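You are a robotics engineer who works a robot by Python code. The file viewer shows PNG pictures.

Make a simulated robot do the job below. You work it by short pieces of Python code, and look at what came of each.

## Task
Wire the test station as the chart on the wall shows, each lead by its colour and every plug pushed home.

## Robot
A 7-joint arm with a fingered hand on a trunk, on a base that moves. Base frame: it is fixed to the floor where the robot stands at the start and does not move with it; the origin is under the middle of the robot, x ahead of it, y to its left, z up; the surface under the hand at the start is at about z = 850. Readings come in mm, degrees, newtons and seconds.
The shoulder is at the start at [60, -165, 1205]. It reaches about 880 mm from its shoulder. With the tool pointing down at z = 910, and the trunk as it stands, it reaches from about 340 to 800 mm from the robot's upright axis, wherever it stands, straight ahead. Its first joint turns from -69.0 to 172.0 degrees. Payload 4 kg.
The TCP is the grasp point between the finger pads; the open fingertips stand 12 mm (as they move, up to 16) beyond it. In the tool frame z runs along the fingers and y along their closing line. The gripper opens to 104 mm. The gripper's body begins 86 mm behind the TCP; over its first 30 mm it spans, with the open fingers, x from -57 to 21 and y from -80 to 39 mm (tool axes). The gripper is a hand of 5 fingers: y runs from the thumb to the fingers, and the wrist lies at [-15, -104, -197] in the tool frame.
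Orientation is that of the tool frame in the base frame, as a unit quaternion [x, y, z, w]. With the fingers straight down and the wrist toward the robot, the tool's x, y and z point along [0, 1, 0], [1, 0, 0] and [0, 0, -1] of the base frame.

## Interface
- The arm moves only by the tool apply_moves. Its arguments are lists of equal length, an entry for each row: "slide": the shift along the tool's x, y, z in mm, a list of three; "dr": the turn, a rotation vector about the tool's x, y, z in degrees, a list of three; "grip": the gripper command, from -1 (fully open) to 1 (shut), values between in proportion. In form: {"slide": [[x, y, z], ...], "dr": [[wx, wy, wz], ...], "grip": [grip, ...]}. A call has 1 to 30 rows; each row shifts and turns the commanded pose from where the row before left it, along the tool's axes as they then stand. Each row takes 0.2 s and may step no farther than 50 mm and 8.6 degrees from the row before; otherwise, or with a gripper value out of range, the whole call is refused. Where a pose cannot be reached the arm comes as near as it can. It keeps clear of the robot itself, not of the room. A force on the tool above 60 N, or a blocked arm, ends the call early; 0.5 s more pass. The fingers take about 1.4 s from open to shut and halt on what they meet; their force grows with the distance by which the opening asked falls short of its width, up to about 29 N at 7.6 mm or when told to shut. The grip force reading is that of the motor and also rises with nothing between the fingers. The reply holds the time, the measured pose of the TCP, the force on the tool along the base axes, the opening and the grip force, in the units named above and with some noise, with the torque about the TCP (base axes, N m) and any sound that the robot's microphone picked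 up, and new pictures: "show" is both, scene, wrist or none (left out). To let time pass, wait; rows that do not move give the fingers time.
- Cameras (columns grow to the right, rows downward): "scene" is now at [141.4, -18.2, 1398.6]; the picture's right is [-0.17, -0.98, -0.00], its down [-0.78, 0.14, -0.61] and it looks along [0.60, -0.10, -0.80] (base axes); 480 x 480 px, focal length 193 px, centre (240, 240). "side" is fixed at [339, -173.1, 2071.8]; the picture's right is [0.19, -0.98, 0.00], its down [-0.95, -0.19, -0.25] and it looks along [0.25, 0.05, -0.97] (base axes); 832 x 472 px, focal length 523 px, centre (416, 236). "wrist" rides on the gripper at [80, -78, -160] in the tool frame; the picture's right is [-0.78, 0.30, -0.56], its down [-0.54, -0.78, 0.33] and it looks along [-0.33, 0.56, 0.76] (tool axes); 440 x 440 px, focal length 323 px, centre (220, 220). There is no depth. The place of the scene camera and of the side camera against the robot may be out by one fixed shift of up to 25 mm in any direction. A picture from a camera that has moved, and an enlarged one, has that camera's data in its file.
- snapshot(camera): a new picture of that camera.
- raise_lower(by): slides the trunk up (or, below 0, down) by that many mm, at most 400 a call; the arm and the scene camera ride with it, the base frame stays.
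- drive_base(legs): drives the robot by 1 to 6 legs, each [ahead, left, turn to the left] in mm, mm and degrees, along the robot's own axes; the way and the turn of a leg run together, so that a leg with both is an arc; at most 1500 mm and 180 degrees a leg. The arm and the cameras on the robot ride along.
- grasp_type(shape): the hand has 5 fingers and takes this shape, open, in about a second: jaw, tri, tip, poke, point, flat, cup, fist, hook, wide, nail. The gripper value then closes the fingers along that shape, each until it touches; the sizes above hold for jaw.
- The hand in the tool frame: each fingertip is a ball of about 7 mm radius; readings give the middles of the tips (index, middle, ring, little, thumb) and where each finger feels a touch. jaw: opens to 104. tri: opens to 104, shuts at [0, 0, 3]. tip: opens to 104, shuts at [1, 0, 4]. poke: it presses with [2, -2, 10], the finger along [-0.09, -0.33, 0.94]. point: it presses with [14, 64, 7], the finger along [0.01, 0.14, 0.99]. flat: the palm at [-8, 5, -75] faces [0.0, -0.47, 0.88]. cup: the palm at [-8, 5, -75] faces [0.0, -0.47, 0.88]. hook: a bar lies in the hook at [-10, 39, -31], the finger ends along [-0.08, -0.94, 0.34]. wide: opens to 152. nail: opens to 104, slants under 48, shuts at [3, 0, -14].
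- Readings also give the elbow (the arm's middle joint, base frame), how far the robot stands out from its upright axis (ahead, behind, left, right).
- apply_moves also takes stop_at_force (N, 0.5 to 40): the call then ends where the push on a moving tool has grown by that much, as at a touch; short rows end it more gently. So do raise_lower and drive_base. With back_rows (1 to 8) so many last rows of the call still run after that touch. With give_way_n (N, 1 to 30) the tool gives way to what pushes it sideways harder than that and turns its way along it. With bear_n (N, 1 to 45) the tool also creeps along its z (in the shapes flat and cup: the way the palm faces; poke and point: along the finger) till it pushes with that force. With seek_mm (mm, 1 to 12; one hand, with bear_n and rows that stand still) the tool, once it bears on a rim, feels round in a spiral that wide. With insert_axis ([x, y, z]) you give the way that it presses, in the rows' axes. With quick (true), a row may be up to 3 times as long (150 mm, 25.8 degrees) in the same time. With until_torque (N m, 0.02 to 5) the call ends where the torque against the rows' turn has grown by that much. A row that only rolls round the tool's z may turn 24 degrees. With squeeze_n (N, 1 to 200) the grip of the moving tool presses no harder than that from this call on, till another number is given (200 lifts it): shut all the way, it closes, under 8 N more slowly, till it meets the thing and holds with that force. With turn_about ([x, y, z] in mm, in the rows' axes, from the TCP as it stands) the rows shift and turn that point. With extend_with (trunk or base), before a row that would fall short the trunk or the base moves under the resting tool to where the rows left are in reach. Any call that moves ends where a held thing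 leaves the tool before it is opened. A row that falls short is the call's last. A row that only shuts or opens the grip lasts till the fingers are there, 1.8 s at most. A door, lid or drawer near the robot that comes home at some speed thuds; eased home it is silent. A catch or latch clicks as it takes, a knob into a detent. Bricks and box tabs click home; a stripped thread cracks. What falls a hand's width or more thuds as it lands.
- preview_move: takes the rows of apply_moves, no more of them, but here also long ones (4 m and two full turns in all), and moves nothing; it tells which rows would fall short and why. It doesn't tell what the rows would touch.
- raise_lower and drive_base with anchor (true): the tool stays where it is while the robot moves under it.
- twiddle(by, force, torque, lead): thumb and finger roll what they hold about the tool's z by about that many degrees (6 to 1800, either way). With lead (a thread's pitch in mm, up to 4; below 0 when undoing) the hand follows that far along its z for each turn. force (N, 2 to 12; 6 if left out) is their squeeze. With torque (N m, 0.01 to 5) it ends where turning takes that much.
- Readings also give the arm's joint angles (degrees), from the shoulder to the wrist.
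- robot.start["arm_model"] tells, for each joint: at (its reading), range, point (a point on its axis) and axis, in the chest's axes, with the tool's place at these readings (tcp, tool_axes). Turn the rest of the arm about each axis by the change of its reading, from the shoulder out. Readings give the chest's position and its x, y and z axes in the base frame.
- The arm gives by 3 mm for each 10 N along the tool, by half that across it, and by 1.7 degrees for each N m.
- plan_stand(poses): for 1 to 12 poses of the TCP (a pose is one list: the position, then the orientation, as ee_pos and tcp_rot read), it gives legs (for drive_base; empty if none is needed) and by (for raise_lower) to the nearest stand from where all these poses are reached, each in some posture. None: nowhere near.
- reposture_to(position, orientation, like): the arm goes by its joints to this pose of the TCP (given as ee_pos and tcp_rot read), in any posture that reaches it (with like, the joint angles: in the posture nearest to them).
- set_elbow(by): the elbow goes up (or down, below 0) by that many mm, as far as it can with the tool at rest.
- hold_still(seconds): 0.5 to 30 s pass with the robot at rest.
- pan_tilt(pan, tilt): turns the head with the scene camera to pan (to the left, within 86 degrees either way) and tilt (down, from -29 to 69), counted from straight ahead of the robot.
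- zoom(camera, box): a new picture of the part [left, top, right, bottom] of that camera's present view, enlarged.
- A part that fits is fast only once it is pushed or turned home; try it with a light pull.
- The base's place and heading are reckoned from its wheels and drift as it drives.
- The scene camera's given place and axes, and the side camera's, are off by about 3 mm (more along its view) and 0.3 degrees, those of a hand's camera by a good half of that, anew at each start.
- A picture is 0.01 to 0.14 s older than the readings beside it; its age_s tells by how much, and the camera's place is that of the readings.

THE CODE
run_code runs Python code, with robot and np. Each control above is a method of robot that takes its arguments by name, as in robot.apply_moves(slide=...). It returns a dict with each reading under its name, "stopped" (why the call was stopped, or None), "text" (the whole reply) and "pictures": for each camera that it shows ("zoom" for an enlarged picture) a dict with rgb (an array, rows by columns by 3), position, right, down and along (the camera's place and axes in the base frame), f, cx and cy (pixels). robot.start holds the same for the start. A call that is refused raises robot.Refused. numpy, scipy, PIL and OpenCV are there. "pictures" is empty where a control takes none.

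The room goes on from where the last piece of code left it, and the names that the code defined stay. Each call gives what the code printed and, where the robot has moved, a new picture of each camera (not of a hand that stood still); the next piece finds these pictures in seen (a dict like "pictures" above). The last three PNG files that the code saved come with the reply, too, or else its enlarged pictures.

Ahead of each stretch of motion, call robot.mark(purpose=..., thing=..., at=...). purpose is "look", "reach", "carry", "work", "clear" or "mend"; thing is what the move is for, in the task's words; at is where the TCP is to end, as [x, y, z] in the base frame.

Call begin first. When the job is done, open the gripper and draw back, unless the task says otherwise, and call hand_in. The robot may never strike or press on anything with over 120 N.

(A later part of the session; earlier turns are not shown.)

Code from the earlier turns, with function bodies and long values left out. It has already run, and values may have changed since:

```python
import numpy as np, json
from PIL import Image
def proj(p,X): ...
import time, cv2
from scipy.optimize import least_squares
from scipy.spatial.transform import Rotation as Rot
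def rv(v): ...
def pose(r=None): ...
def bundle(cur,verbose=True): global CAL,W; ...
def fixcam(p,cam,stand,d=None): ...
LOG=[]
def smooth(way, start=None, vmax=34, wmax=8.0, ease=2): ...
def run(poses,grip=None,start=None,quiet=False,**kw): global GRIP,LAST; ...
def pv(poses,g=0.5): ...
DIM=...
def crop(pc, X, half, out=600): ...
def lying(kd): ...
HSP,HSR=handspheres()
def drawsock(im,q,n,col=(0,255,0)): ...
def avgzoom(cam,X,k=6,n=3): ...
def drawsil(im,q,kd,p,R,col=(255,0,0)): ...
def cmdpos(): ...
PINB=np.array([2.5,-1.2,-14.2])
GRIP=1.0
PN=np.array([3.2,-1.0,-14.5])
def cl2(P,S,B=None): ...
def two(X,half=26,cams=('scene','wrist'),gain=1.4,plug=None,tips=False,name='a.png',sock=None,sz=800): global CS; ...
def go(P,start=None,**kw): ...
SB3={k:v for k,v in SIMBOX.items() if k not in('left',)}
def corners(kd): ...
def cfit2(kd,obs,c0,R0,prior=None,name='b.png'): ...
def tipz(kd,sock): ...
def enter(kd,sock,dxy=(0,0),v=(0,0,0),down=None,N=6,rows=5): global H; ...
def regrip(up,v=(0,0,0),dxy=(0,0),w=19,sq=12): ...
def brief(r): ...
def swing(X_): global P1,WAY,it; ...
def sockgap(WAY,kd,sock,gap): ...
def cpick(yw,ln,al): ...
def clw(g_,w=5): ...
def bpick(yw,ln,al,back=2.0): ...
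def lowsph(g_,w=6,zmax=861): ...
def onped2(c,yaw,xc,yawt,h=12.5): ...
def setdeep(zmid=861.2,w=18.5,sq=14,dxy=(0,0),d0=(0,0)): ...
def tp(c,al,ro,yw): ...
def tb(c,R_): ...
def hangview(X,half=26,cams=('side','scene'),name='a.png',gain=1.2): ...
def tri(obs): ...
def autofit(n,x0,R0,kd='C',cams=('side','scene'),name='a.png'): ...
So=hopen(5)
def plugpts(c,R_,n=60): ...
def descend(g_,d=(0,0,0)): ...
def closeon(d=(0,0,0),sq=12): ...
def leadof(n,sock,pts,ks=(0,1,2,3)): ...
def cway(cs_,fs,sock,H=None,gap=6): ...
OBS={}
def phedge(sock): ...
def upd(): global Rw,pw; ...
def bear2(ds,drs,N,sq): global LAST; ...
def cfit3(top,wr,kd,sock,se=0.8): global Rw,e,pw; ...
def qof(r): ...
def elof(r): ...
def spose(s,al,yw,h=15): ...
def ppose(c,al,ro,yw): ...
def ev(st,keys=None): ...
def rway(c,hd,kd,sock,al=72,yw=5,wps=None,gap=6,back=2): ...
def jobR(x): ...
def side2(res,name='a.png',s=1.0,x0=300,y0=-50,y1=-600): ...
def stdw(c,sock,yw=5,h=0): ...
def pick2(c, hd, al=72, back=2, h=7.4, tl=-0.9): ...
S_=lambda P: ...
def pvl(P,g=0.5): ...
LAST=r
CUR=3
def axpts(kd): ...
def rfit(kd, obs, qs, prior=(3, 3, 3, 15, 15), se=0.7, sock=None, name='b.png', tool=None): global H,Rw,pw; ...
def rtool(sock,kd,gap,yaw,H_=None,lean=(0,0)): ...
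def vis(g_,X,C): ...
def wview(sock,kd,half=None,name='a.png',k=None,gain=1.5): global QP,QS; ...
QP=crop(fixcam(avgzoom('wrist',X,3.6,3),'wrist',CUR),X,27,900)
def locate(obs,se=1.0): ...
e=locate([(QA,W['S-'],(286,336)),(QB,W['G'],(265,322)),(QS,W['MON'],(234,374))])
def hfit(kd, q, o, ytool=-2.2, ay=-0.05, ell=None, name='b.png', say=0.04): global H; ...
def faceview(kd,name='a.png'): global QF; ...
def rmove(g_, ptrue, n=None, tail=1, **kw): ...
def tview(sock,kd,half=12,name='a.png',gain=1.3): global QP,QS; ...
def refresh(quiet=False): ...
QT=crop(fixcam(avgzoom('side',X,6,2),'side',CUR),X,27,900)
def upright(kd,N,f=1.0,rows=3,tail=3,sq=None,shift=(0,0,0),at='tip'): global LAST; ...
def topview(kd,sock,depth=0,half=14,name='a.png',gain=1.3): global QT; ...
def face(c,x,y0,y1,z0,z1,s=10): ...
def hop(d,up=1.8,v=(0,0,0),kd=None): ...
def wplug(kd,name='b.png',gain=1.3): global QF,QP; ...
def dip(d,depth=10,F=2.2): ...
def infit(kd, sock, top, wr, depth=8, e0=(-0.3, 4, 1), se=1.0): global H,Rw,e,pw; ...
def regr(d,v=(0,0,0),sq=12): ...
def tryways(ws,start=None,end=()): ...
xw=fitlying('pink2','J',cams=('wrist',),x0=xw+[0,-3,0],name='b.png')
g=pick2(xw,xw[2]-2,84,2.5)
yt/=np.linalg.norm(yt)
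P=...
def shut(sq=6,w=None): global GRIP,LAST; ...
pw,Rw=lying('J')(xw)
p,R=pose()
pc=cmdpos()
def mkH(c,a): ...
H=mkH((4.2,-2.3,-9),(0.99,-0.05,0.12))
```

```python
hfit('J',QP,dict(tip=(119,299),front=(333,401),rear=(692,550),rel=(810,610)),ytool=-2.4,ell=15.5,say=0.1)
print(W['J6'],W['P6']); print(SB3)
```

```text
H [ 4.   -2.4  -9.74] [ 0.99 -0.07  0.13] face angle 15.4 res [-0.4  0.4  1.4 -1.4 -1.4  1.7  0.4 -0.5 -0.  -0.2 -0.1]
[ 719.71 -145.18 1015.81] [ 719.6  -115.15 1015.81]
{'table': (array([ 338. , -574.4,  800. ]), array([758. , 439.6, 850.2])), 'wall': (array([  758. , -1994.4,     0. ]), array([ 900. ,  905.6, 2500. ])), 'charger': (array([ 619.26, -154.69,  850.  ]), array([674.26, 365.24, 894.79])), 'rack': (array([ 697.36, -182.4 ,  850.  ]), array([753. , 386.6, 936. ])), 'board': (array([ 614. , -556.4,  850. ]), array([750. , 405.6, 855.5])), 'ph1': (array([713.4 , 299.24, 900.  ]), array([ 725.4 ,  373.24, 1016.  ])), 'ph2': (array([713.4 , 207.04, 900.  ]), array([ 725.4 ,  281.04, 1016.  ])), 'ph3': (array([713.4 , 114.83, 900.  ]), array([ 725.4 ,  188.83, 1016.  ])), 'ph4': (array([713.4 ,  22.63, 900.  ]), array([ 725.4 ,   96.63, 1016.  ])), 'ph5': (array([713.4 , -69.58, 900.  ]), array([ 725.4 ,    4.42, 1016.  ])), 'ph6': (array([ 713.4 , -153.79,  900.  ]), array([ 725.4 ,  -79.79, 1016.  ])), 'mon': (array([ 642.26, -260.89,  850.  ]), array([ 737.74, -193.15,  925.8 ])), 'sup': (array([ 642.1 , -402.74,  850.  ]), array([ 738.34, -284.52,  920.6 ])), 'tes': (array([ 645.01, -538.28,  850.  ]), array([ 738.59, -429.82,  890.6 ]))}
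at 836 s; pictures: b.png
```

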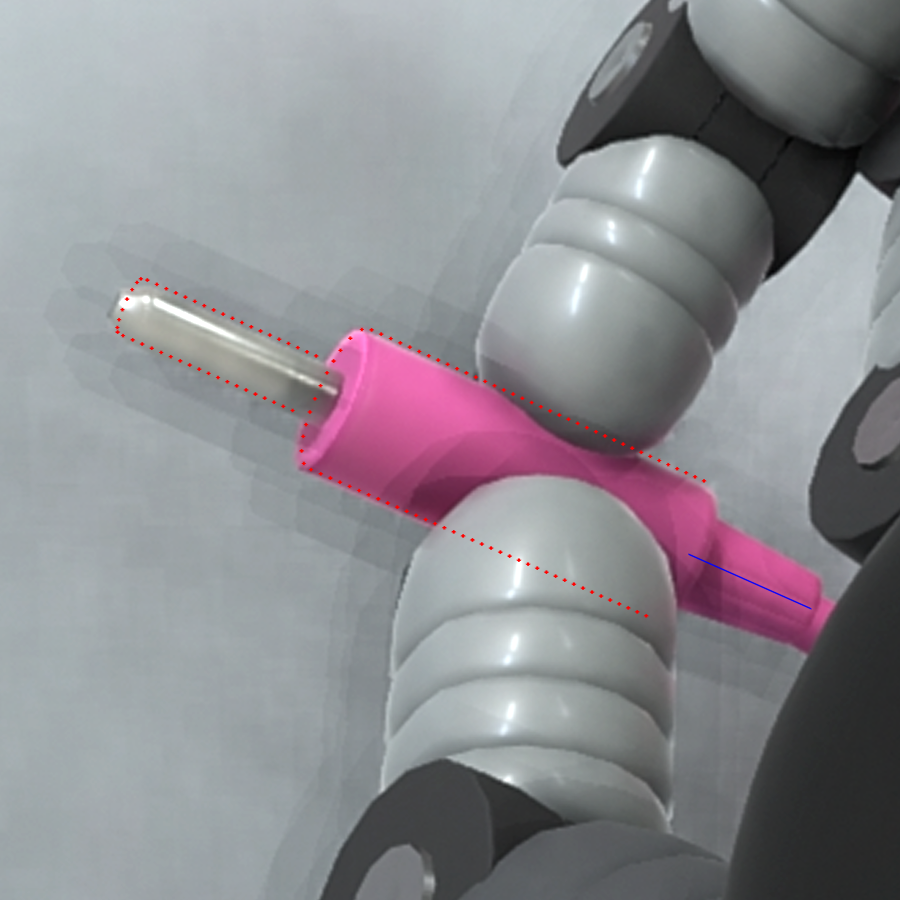

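```python
print(OBS.keys(), So.shape, HSP.shape, HSR if np.isscalar(HSR) else HSR.shape)
p,R=pose(); print(pw,Rw[:,0])
for yw in (30,36):
    gE=rtool('J6','J',4,yw); 
    way=[tp((556,-366,905),72,-165,2),tp((570,-320,985),48,-140,10),tp((650,-200,1062),22,-102,yw-6),(gE[0]+[-12,-6,14],gE[1]),gE]
    print([np.degrees((Rot.from_matrix(R).inv()*Rot.from_matrix(w[1])).magnitude()).round() for w in way])
    P=smooth(way,vmax=26); print(len(P),pv(P,1)); print(cl2(P[2:],HSP,SB3)); print(cl2([rtool('J6','J',-13.5,yw)],So,SB3))
```

```text
dict_keys([]) (54, 3) (54, 3) (54,)
[ 567.55 -378.97  876.27] [-0.28 -0.96 -0.03]
[np.float64(22.0), np.float64(47.0), np.float64(80.0), np.float64(97.0), np.float64(97.0)]
20 every row is in reach
{}
{'wall': (14.8, 0, [2, -44, -18]), 'ph6': (7.9, 0, [3, -19, -14])}
[np.float64(22.0), np.float64(47.0), np.float64(78.0), np.float64(95.0), np.float64(95.0)]
20 every row is in reach
{'wall': (13.6, 17, [2, -39, -18])}
{'wall': (10.7, 0, [2, -44, -18]), 'ph6': (7.7, 0, [3, -19, -14])}
at 836 s; pictures: scene, wrist, side
```

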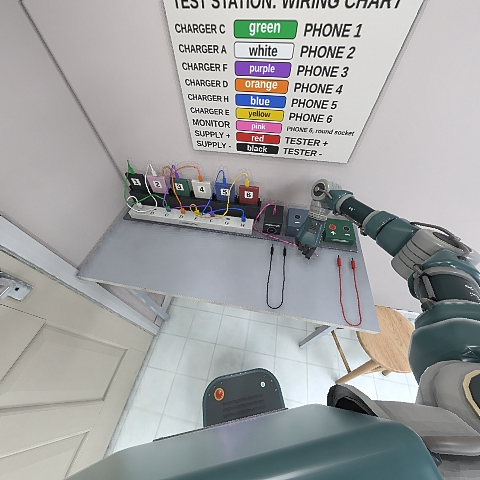

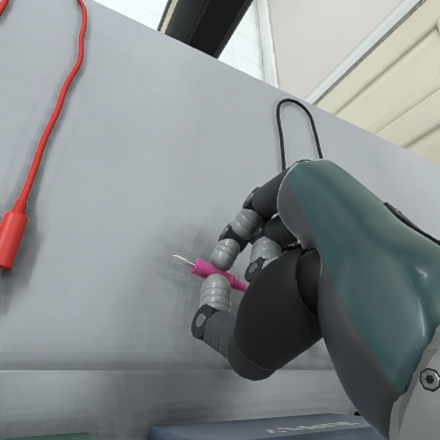

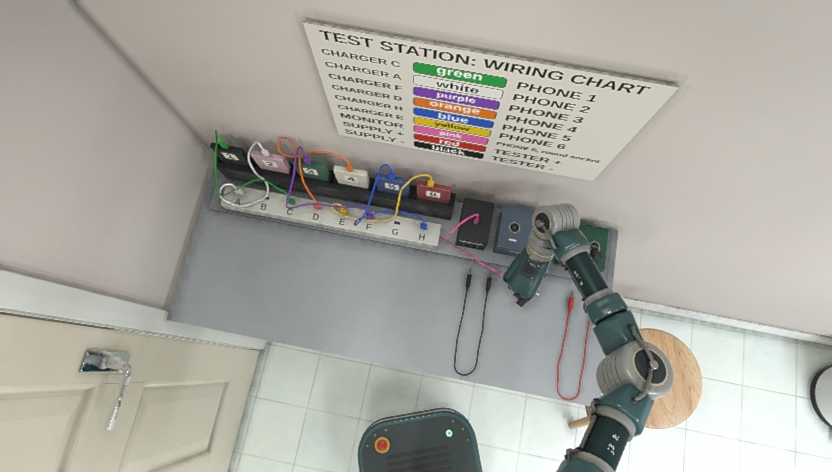

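```python
yw=30; gE=rtool('J6','J',4,yw); gE=(gE[0]-np.array([-0.5,3.5,1]),gE[1])
way=[tp((563,-368,910),72,-165,2),tp((580,-320,990),48,-140,10),tp((655,-200,1062),22,-102,yw-6),(gE[0]+[-12,-6,14],gE[1]),gE]
P=smooth(way,vmax=24); print(len(P),cl2(P[2:],HSP,SB3))
robot.mark(purpose='carry',thing='pink lead, second plug to Phone 6',at=gE[0].round().tolist())
r=go(P+[P[-1]])
refresh(); upd(); wplug('J')
```

```text
20 {}
t 840.8 p [730.4, -142.1, 1045.9] F [0.3, 0.0, 0.5] T [0.0, -0.04, 0.04] w 1.9 ff 8.6 q [32, 38, -28, 83, -65, 31, 29] el [353, -511, 1052]
   > touch: [[2.5, 1.6, -11.6], -, -, -, [4.3, -5.6, -11.4]]
   > joints allow a turn about the tool's z of: [110.0, -180.0]
   tips [4.9, 6.2, -13.5] [3.2, -11.2, -15.2]
   err [ 2.49 -0.42 -2.35] [-0.06  0.17 -0.41]
pose moved [ 0.3  1.3 -0.1] [-0.04  0.05 -0.11]
at 841 s; pictures: scene, wrist, side, b.png
```

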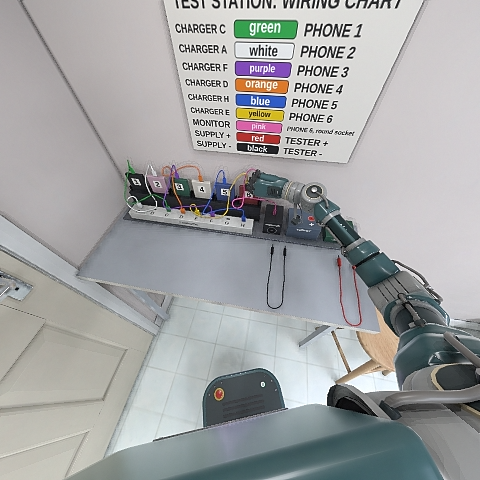

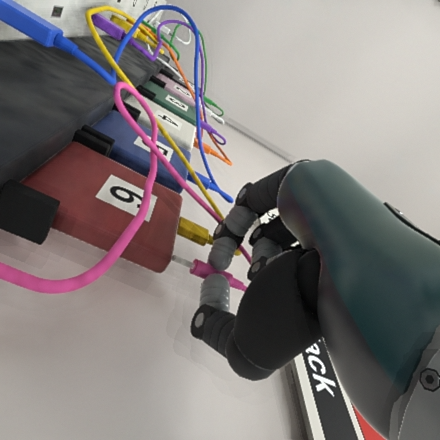

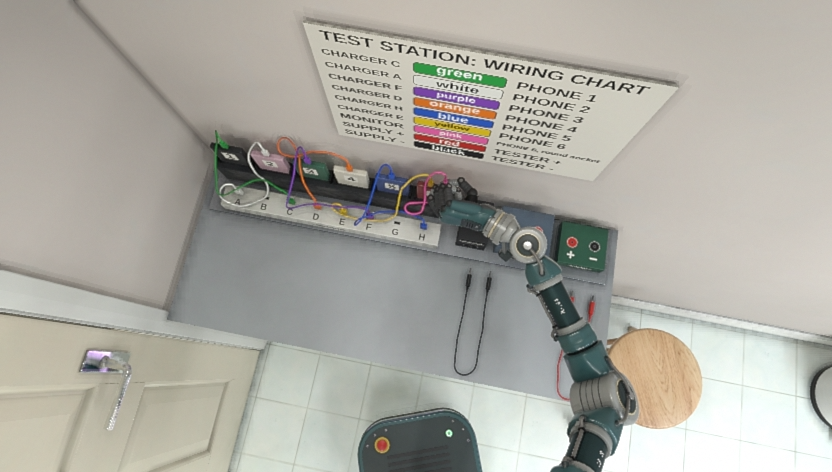

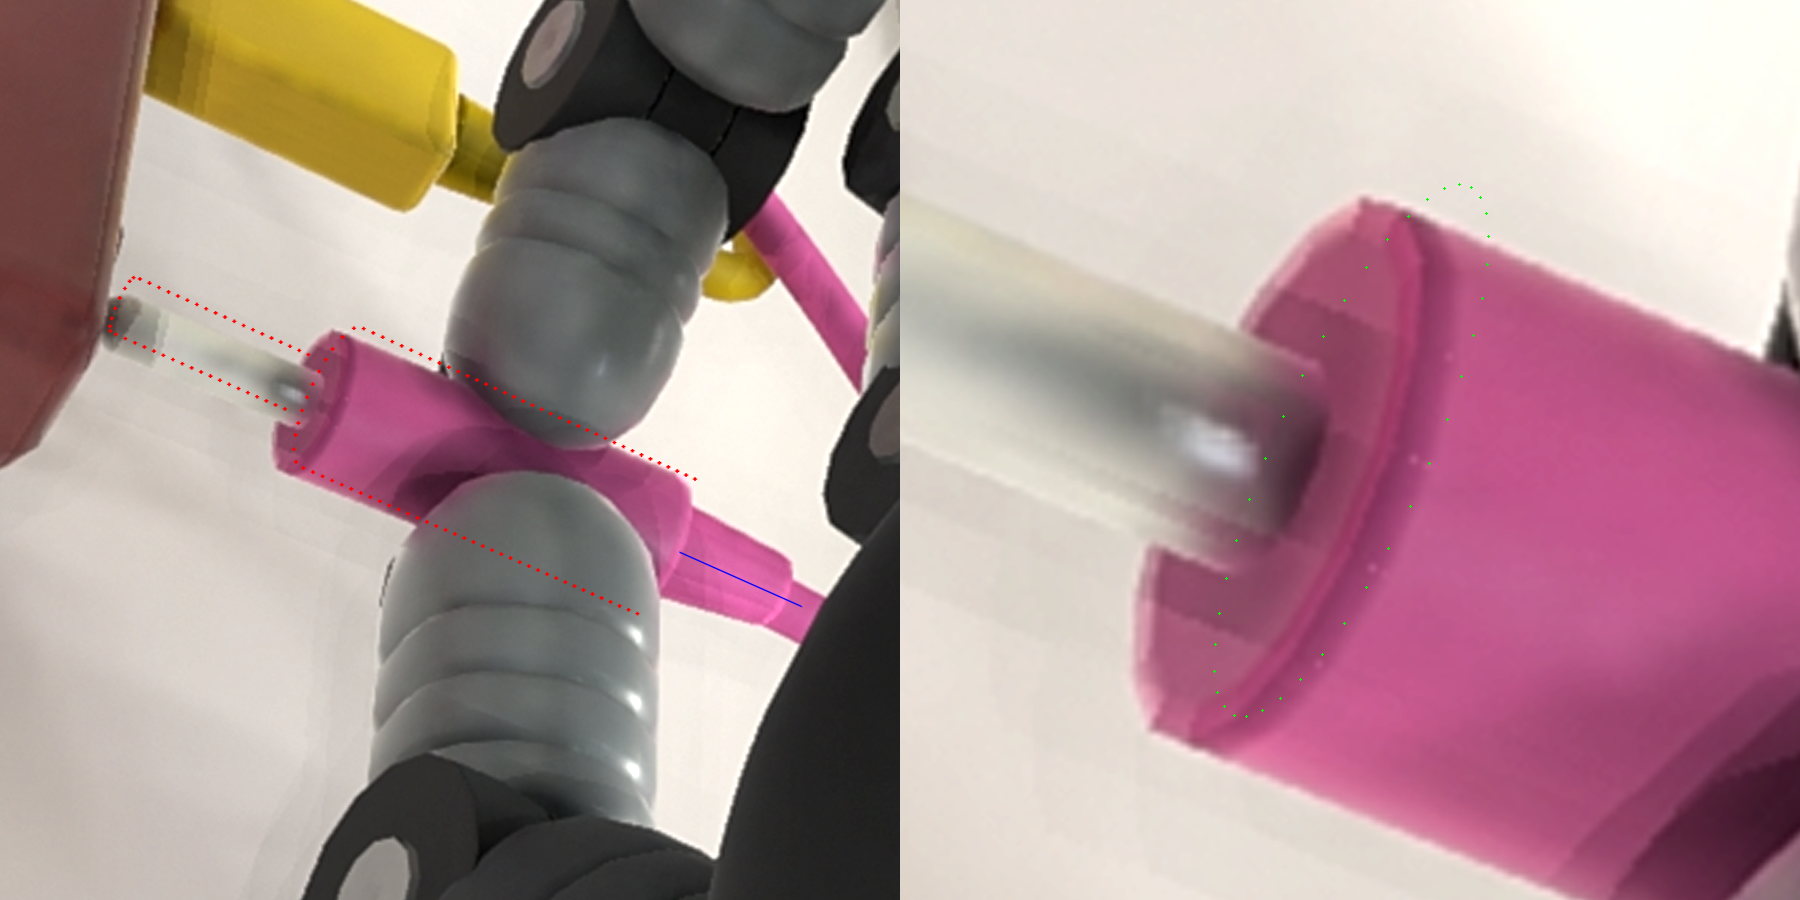

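```python
hfit('J',QP,dict(tip=(105,318),front=(310,400),rear=(668,540),rel=(778,592)),ytool=-2.4,ell=20,say=0.1)
K=axpts('J'); tip=pw+Rw[:,0]*K['tip']+[-0.5,3.5,1]; print('tip-sock',tip-W['J6'],'lean',np.degrees(Rw[:2,0]))
topview('J','J6',-2)
X=W['J6']+[0,0,8]; q=crop(fixcam(avgzoom('scene',X,6,5),'scene',CUR),X,30,900); im=cv2.convertScaleAbs(q['rgb'],alpha=1.2); drawsil(im,q,'J',pw+[-0.5,3.5,1],Rw); drawsock(im,q,'J6'); Image.fromarray(im).save('c.png')
```

```text
H [ 4.32 -2.26 -8.73] [ 0.99 -0.13  0.06] face angle 20.4 res [-1.  -1.   3.8  1.3 -2.3  0.9  0.8 -0.8  0.3 -0.8  0.3]
tip-sock [ 2.62 -0.92  1.33] lean [-1.82 -5.3 ]
at 841 s; pictures: b.png, a.png, c.png
```

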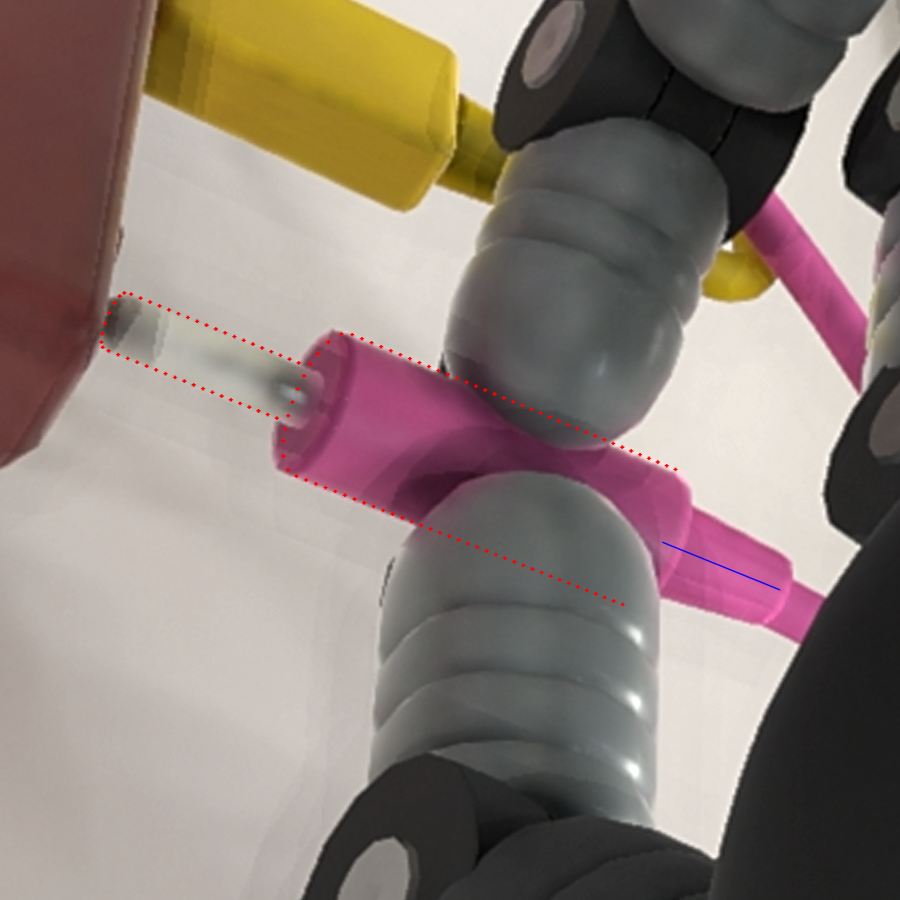

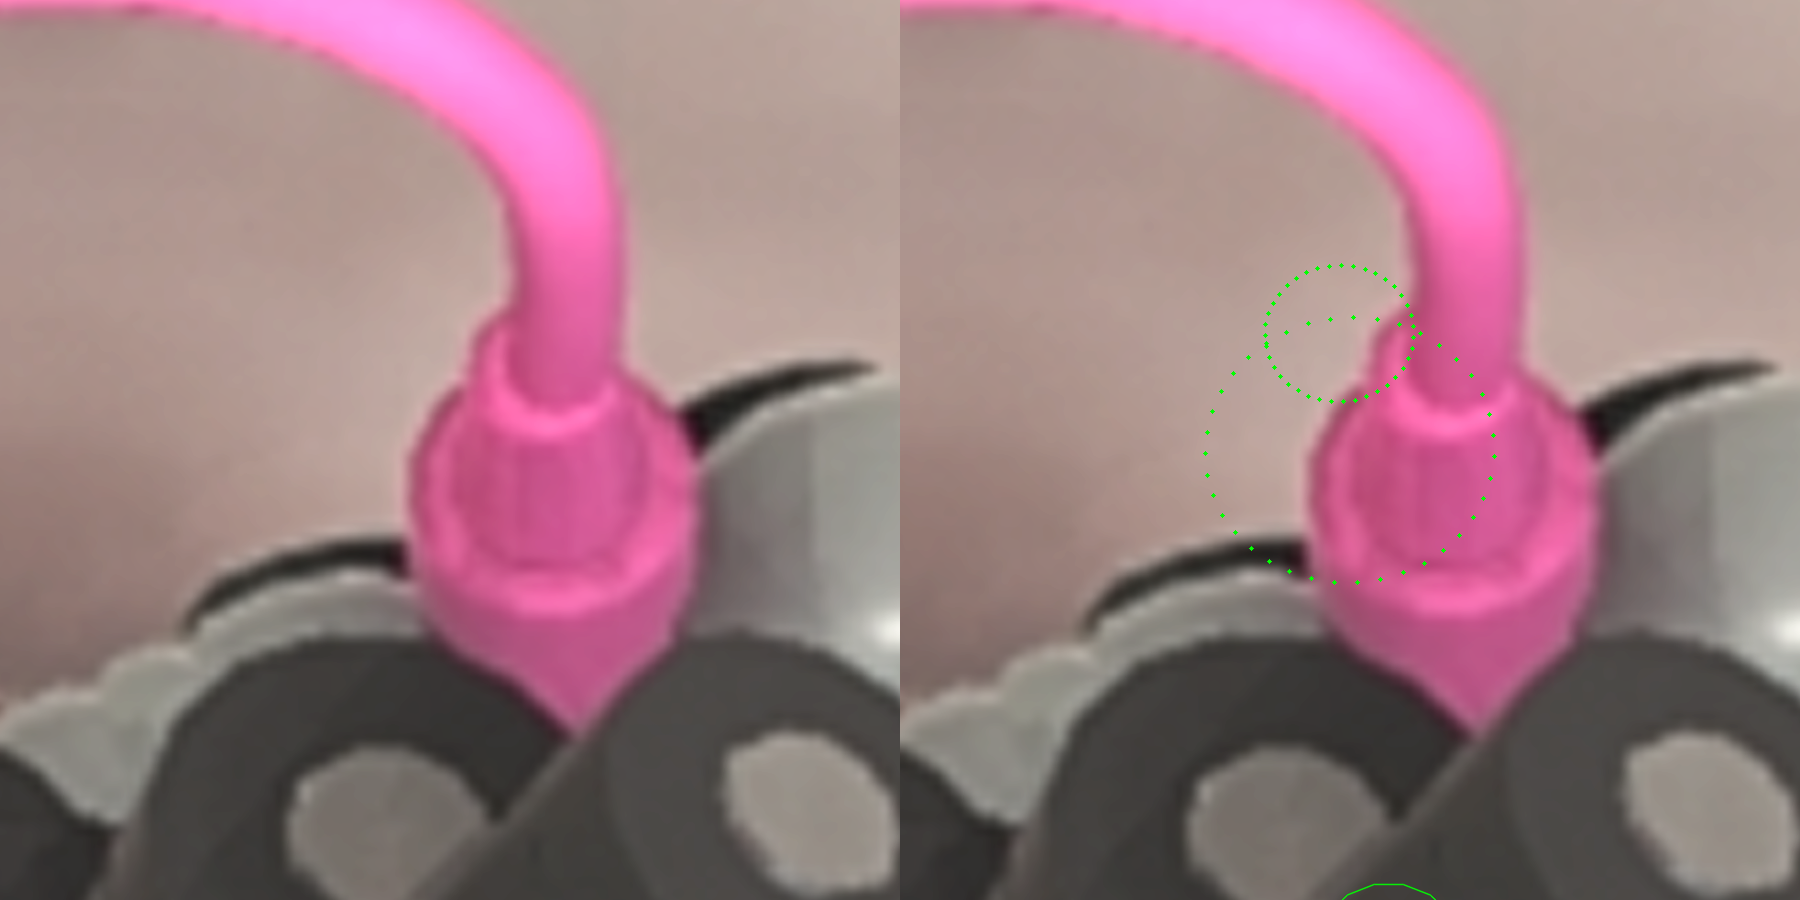

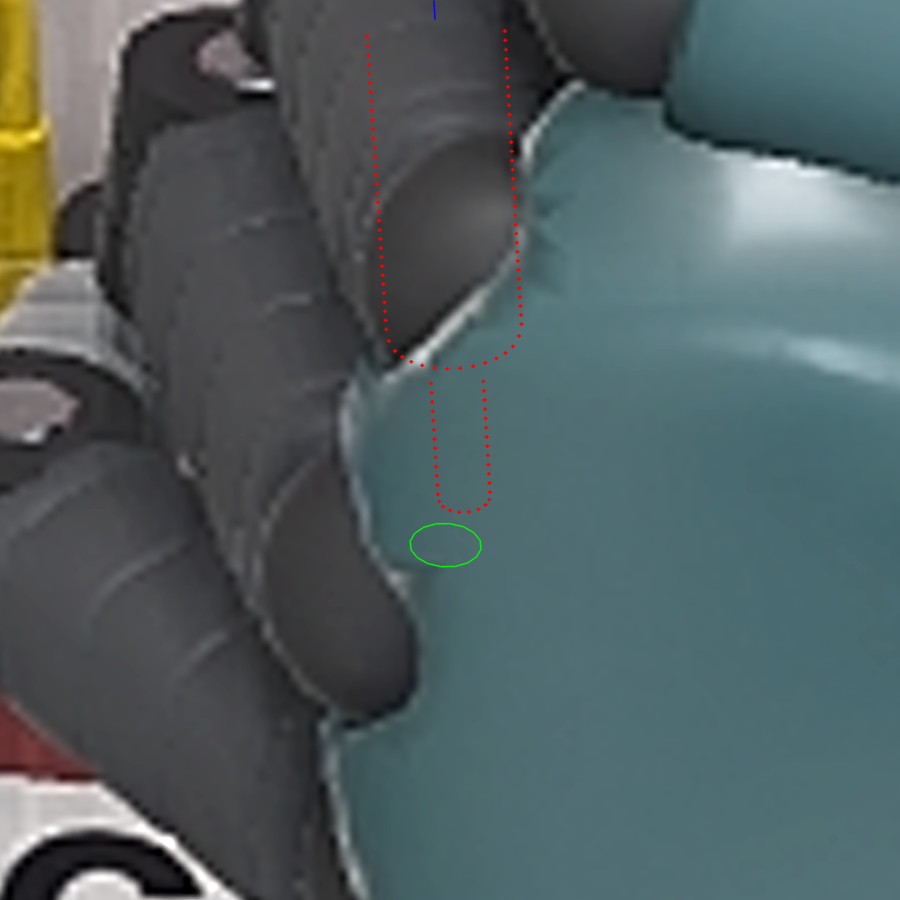

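```python
print(DIM)
X=(W['J6']+W['P6'])/2+[0,0,8]
Q1=crop(fixcam(avgzoom('wrist',X-[-0.5,3.5,1],3.6,4),'wrist',CUR),X-[-0.5,3.5,1],32,900); Q2=crop(fixcam(avgzoom('side',X,6,5),'side',CUR),X+[0,0,10],40,900)
Image.fromarray(np.hstack([cv2.convertScaleAbs(Q1['rgb'],alpha=1.4),cv2.convertScaleAbs(Q2['rgb'],alpha=1.3)])).save('a.png')
```

```text
{'A': {'L': 26, 'W': 16, 'T': 8, 'l': 9, 'w': 12, 't': 4.5, 'r': 1.2, 'rm': 0.1}, 'C': {'L': 22, 'W': 12, 'T': 7, 'l': 6.2, 'w': 8.0, 't': 2.5, 'r': 1.2, 'rm': 0.8}, 'B': {'L': 28, 'W': 10.5, 'T': 10.5, 'l': 15.5, 'w': 4, 't': 4, 'r': 0, 'rm': 0}, 'J': {'L': 24.5, 'W': 9.0, 'T': 9.0, 'l': 13.5, 'w': 3.5, 't': 3.5, 'r': 0, 'rm': 0}}
at 841 s; pictures: a.png
```

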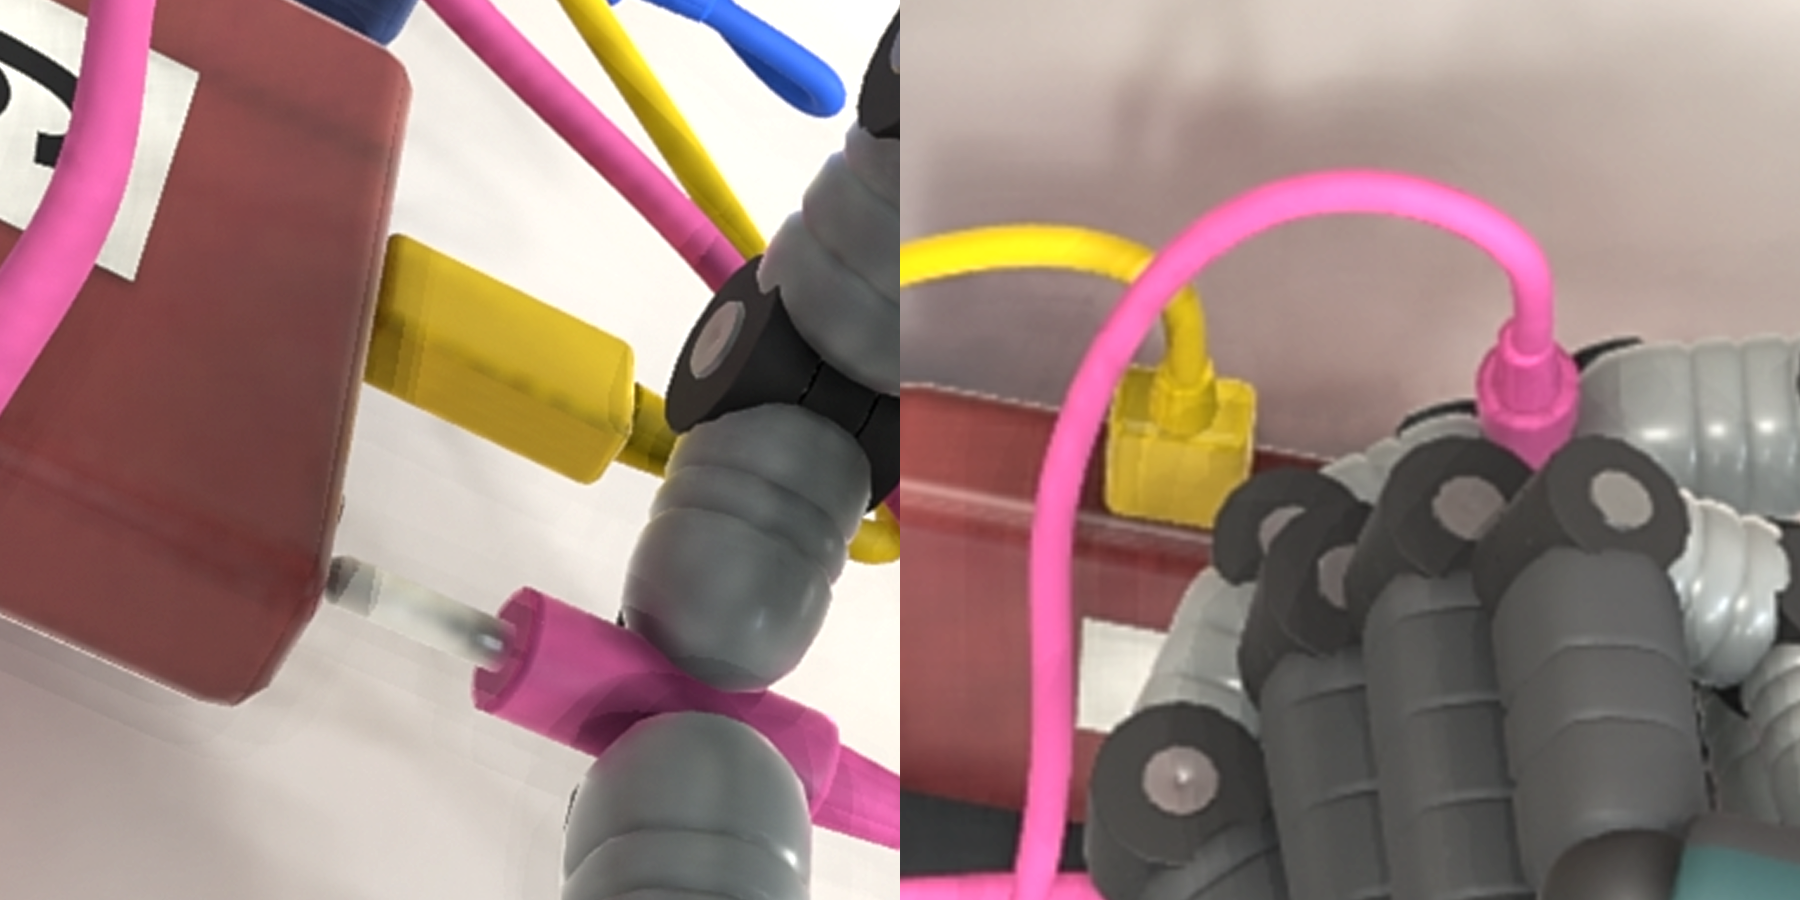

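```python
Ry=np.c_[[0,0,-1.],[0,1,0],[1,0,0]]; cy_=W['P6']+[0,0,11.2]; e0=np.array([-0.5,3.5,1])
Q1y=crop(fixcam(avgzoom('wrist',cy_-e0,5,4),'wrist',CUR),cy_-e0+[0,0,3],16,900); Q2y=crop(fixcam(avgzoom('side',cy_,6,6),'side',CUR),cy_+[0,0,8],14,900)
i1=cv2.convertScaleAbs(Q1y['rgb'],alpha=1.3); i2=cv2.convertScaleAbs(Q2y['rgb'],alpha=1.2); drawsil(i1,Q1y,'C',cy_-e0,Ry); drawsil(i2,Q2y,'C',cy_,Ry)
Image.fromarray(np.hstack([i1,i2])).save('a.png')
print(proj(Q1y,cy_-e0+[0,0,11]),proj(Q2y,cy_+[0,0,11]),proj(Q2y,cy_+[0,0,20]))
```

```text
[645.88 544.15] [452.57 416.03] [460.35 313.07]
at 841 s; pictures: a.png
```

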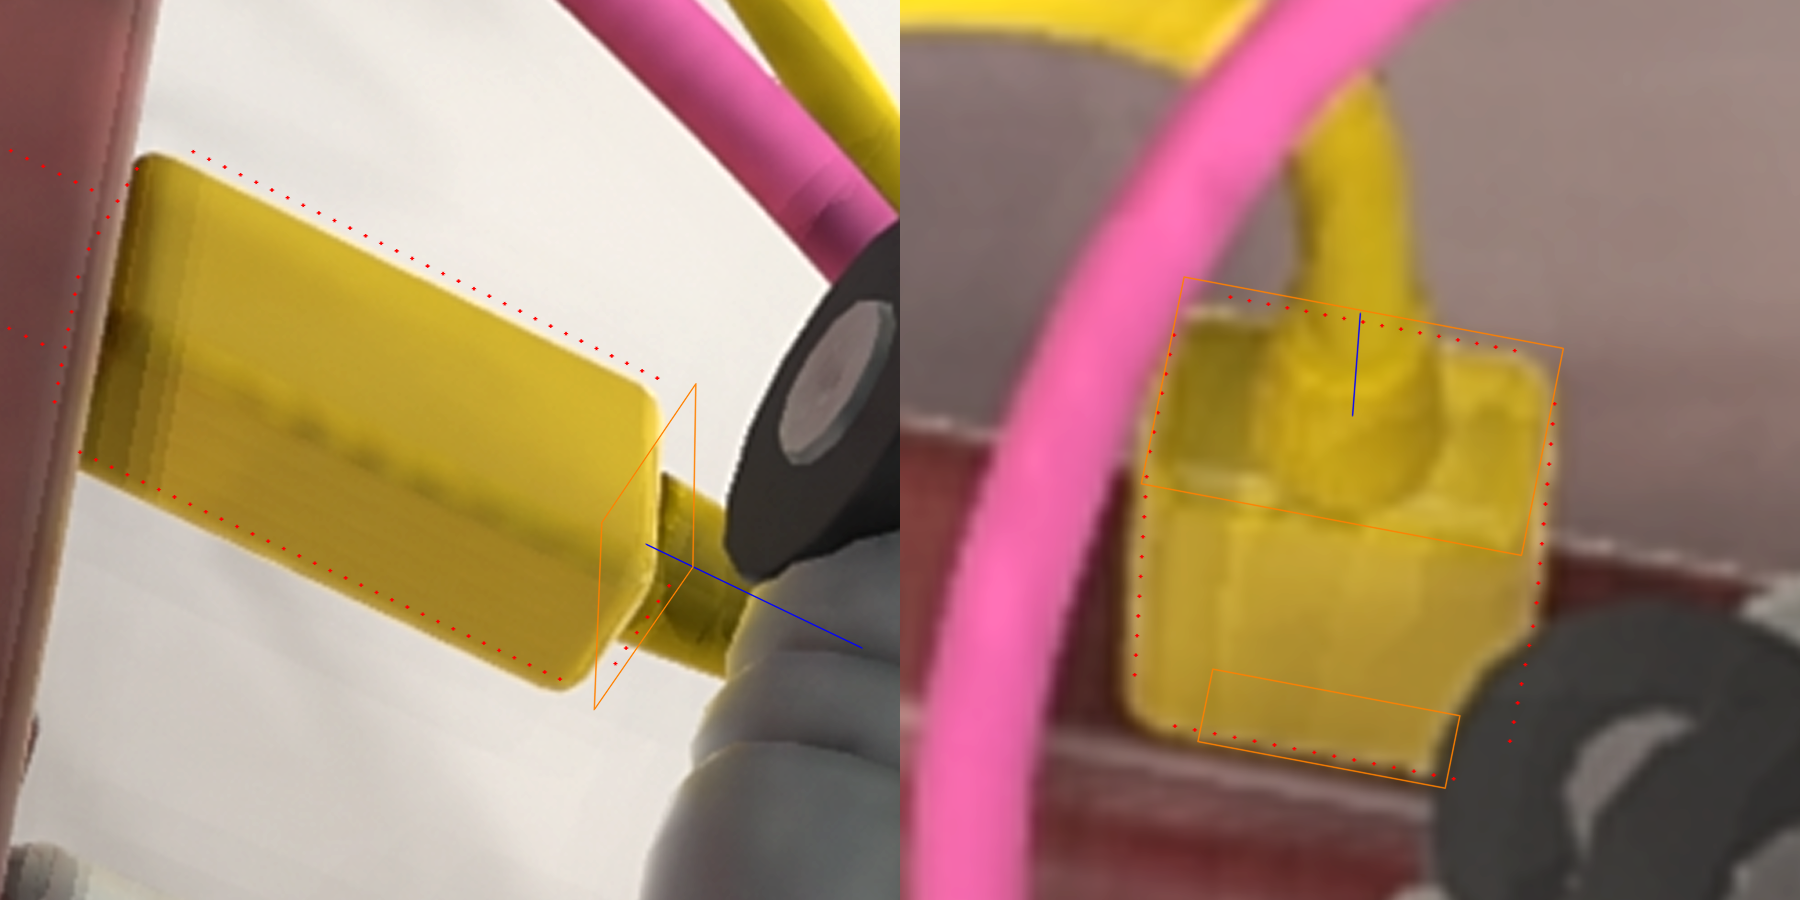

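```python
def jfit(kd,sock,top,wr,ell,marks=(),e0=(-0.5,3.5,1),se=2.0,name='a.png',sell=1.5):
    # plug in the hand from the top and the wrist picture; e: true minus read place of the hand
    global pw,Rw,H,e
    K=axpts(kd); p,R=pose(); R00=Rw.copy(); c0=pw+e0
    def mk_(x): return c0+x[:3],rv(np.radians([x[3],x[4],0]))@R00
    def ang(c,A,e_): v=QP['position']+e_-(c+A[:,0]*K['front']); return np.degrees(np.arcsin(v@A[:,0]/np.linalg.norm(v)))
    def res(x):
        c,A=mk_(x); e_=x[5:]
        return np.concatenate([(proj(QT,c+A[:,0]*K[k])-uv)/4 for k,uv in top.items()]+[(proj(QP,c+A[:,0]*K[k]-e_)-uv)/3 for k,uv in wr.items()]+[(proj(q_,X_-e_)-uv)/5 for q_,X_,uv in marks]+[(e_-e0)/se,[(ang(c,A,e_)-ell)/sell]])
    s=least_squares(res,np.r_[np.zeros(5),e0],loss='soft_l1'); c,A=mk_(s.x); e=s.x[5:]; pw,Rw=c-e,A; H=(R.T@(pw-p),R.T@Rw); tip=c+A[:,0]*K['tip']-W[sock]
    print('tip-sock',tip.round(2),'lean',np.degrees(A[:2,0]).round(1),'e',e.round(1),'in tool',H[0],H[1][:,0],'res',s.fun.round(1)); return tip
wr=dict(tip=(105,318),front=(310,400),rear=(668,540),rel=(778,592))
tip=jfit('J','J6',dict(rear=(553,483),rel=(547,370)),wr,20,[(Q1y,cy_+[0,0,11],(630,553))])
tip=jfit('J','J6',dict(rear=(553,483),rel=(547,370)),wr,18,[(Q1y,cy_+[0,0,11],(630,553))])
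```

```text
tip-sock [ 0.33 -3.38  0.62] lean [-1.5 -5.3] e [-1.9  2.4  0.9] in tool [  5.09  -2.98 -10.26] [ 0.99 -0.13  0.06] res [ 0.6  0.  -0.3 -0.3 -2.6 -1.2  2.4  0.8 -1.1  0.4  1.9 -1.1 -0.1  0.6 -0.7 -0.5 -0.   0.1]
tip-sock [ 0.63 -3.02  0.62] lean [-1.1 -4.8] e [-1.9  2.3  0.9] in tool [  5.01  -2.87 -10.02] [ 0.99 -0.13  0.07] res [ 0.4 -0.3 -0.1 -0.  -3.1 -1.2  2.   0.7 -1.1  0.4  2.2 -1.1 -0.1  0.7 -0.7 -0.6 -0.1  1. ]
at 841 s; pictures: none, as the robot has not moved
```

```python
robot.mark(purpose='carry',thing='pink lead, second plug to Phone 6',at=[730,-141,1046])
print(pose()[0],cmdpos())
r=hop((-0.45,3.2),up=1.5,v=(4.8,-1.3,0)); refresh(); upd()
tip=pw+Rw[:,0]*K['tip']+e; print('tip-sock',tip-W['J6'],'lean',np.degrees(Rw[:2,0]))
wplug('J'); topview('J','J6',-2)
```

```text
[ 730.7  -140.83 1045.85] [ 730.   -142.73 1046.55]
t 842.0 p [730.1, -141.1, 1048.1] F [0.1, 0.5, -0.9] T [0.0, -0.03, -0.01] w 1.9 ff 9.6 q [30, 35, -23, 81, -60, 33, 22] el [339, -499, 1037]
   > touch: [[3.7, 2.3, -11.0], -, -, -, [4.7, -5.9, -12.0]]
   > joints allow a turn about the tool's z of: [110.0, -180.0]
   tips [6.2, 5.5, -14.4] [3.2, -11.2, -15.2]
   err [ 0.53 -0.94 -0.13] [-0.27 -0.08  0.21]
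pose moved [-0.3  0.8 -0.3] [ 0.03  0.01 -0.02]
tip-sock [ 0.51 -0.04  1.69] lean [ 0.32 -0.25]
at 842 s; pictures: scene, wrist, side, b.png, a.png
```

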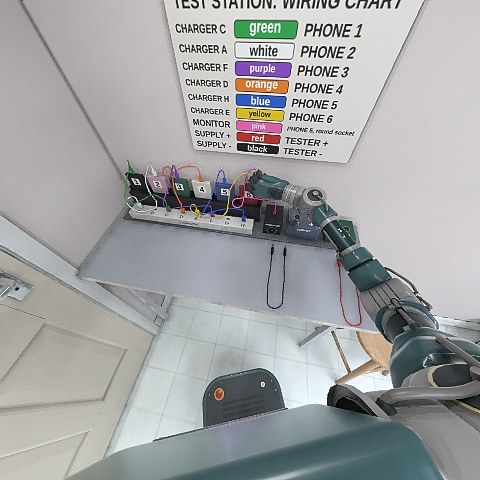

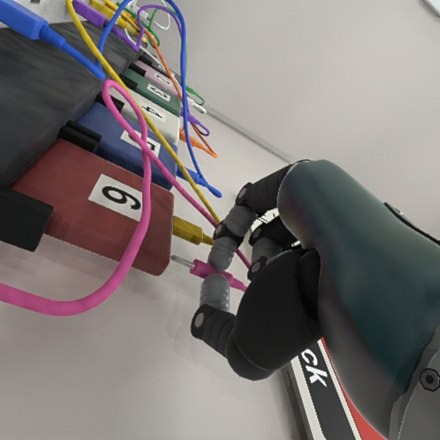

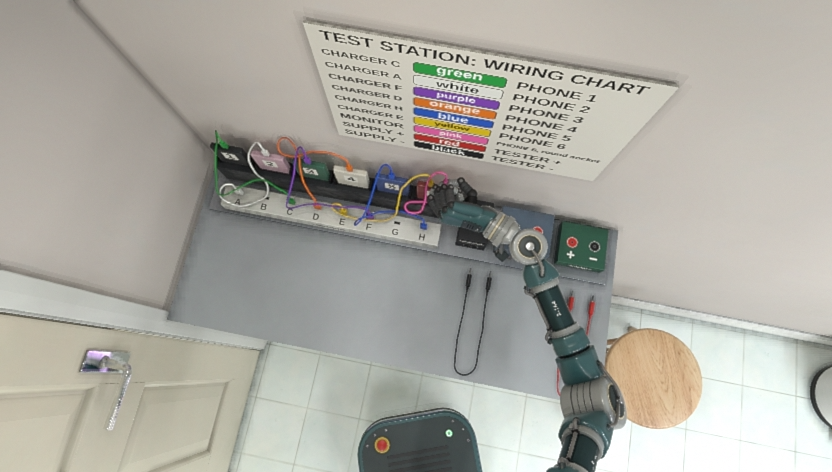

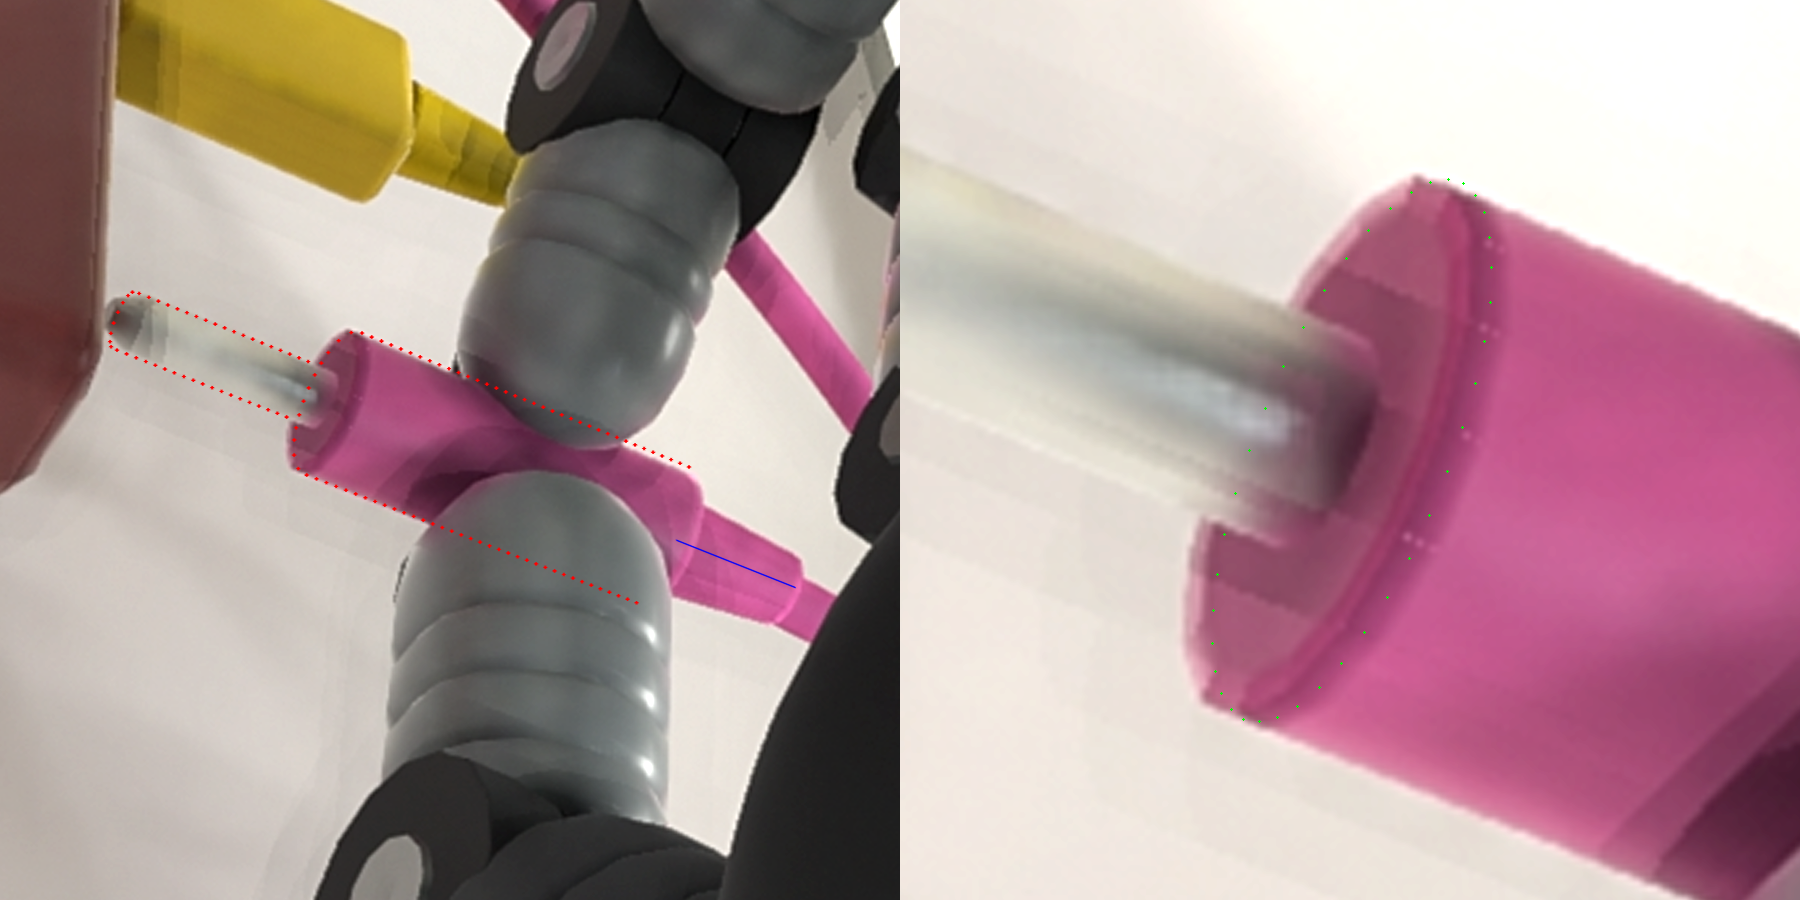

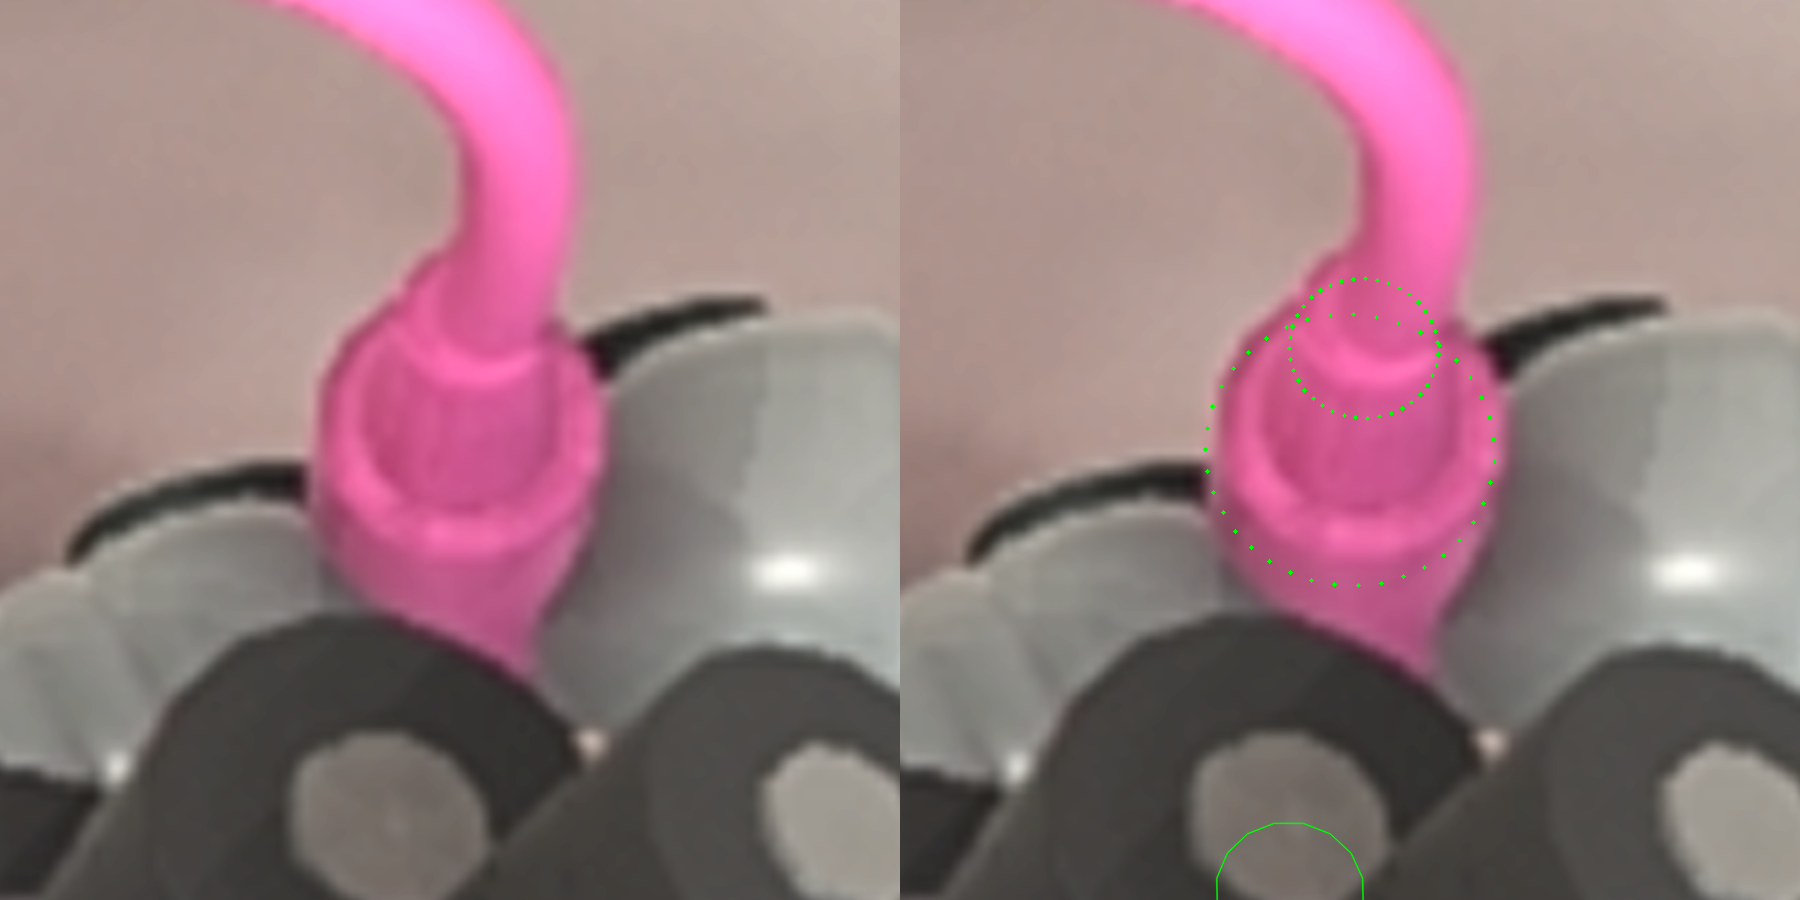

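```python
robot.mark(purpose='work',thing='pink plug into Phone 6 round socket',at=[729,-140,1033])
p0=pose()[0]; r=dip((-0.85,0.15),depth=10.5,F=2.2); print(pose()[0]-p0)
tip=pw+Rw[:,0]*K['tip']+e; print('tip-sock',tip-W['J6'])
wplug('J'); topview('J','J6',W['J6'][2]-tip[2])
```

```text
t 844.3 p [728.9, -142.6, 1042.3] F [0.7, -0.7, 0.3] T [-0.03, 0.01, -0.01] w 2.3 ff 9.0 q [29, 34, -23, 81, -60, 34, 21] el [335, -501, 1029]
   > touch: [[4.2, 1.4, -11.3], -, -, -, [5.8, -6.2, -11.3]]
   > joints allow a turn about the tool's z of: [110.0, -180.0]
   > stopped in row 8: the force on the tool changed by as much as was asked; the commanded pose now lies on the row's line, as far along as the tool got
   tips [6.2, 5.5, -14.4] [3.5, -10.8, -15.6]
   err [-0.07 -2.48  4.51] [-0.13  0.05 -0.07]
went 5.524232327451955
[-0.79 -0.75 -5.52]
tip-sock [-0.27 -0.82 -3.83]
at 844 s; pictures: scene, wrist, side, b.png, a.png
```

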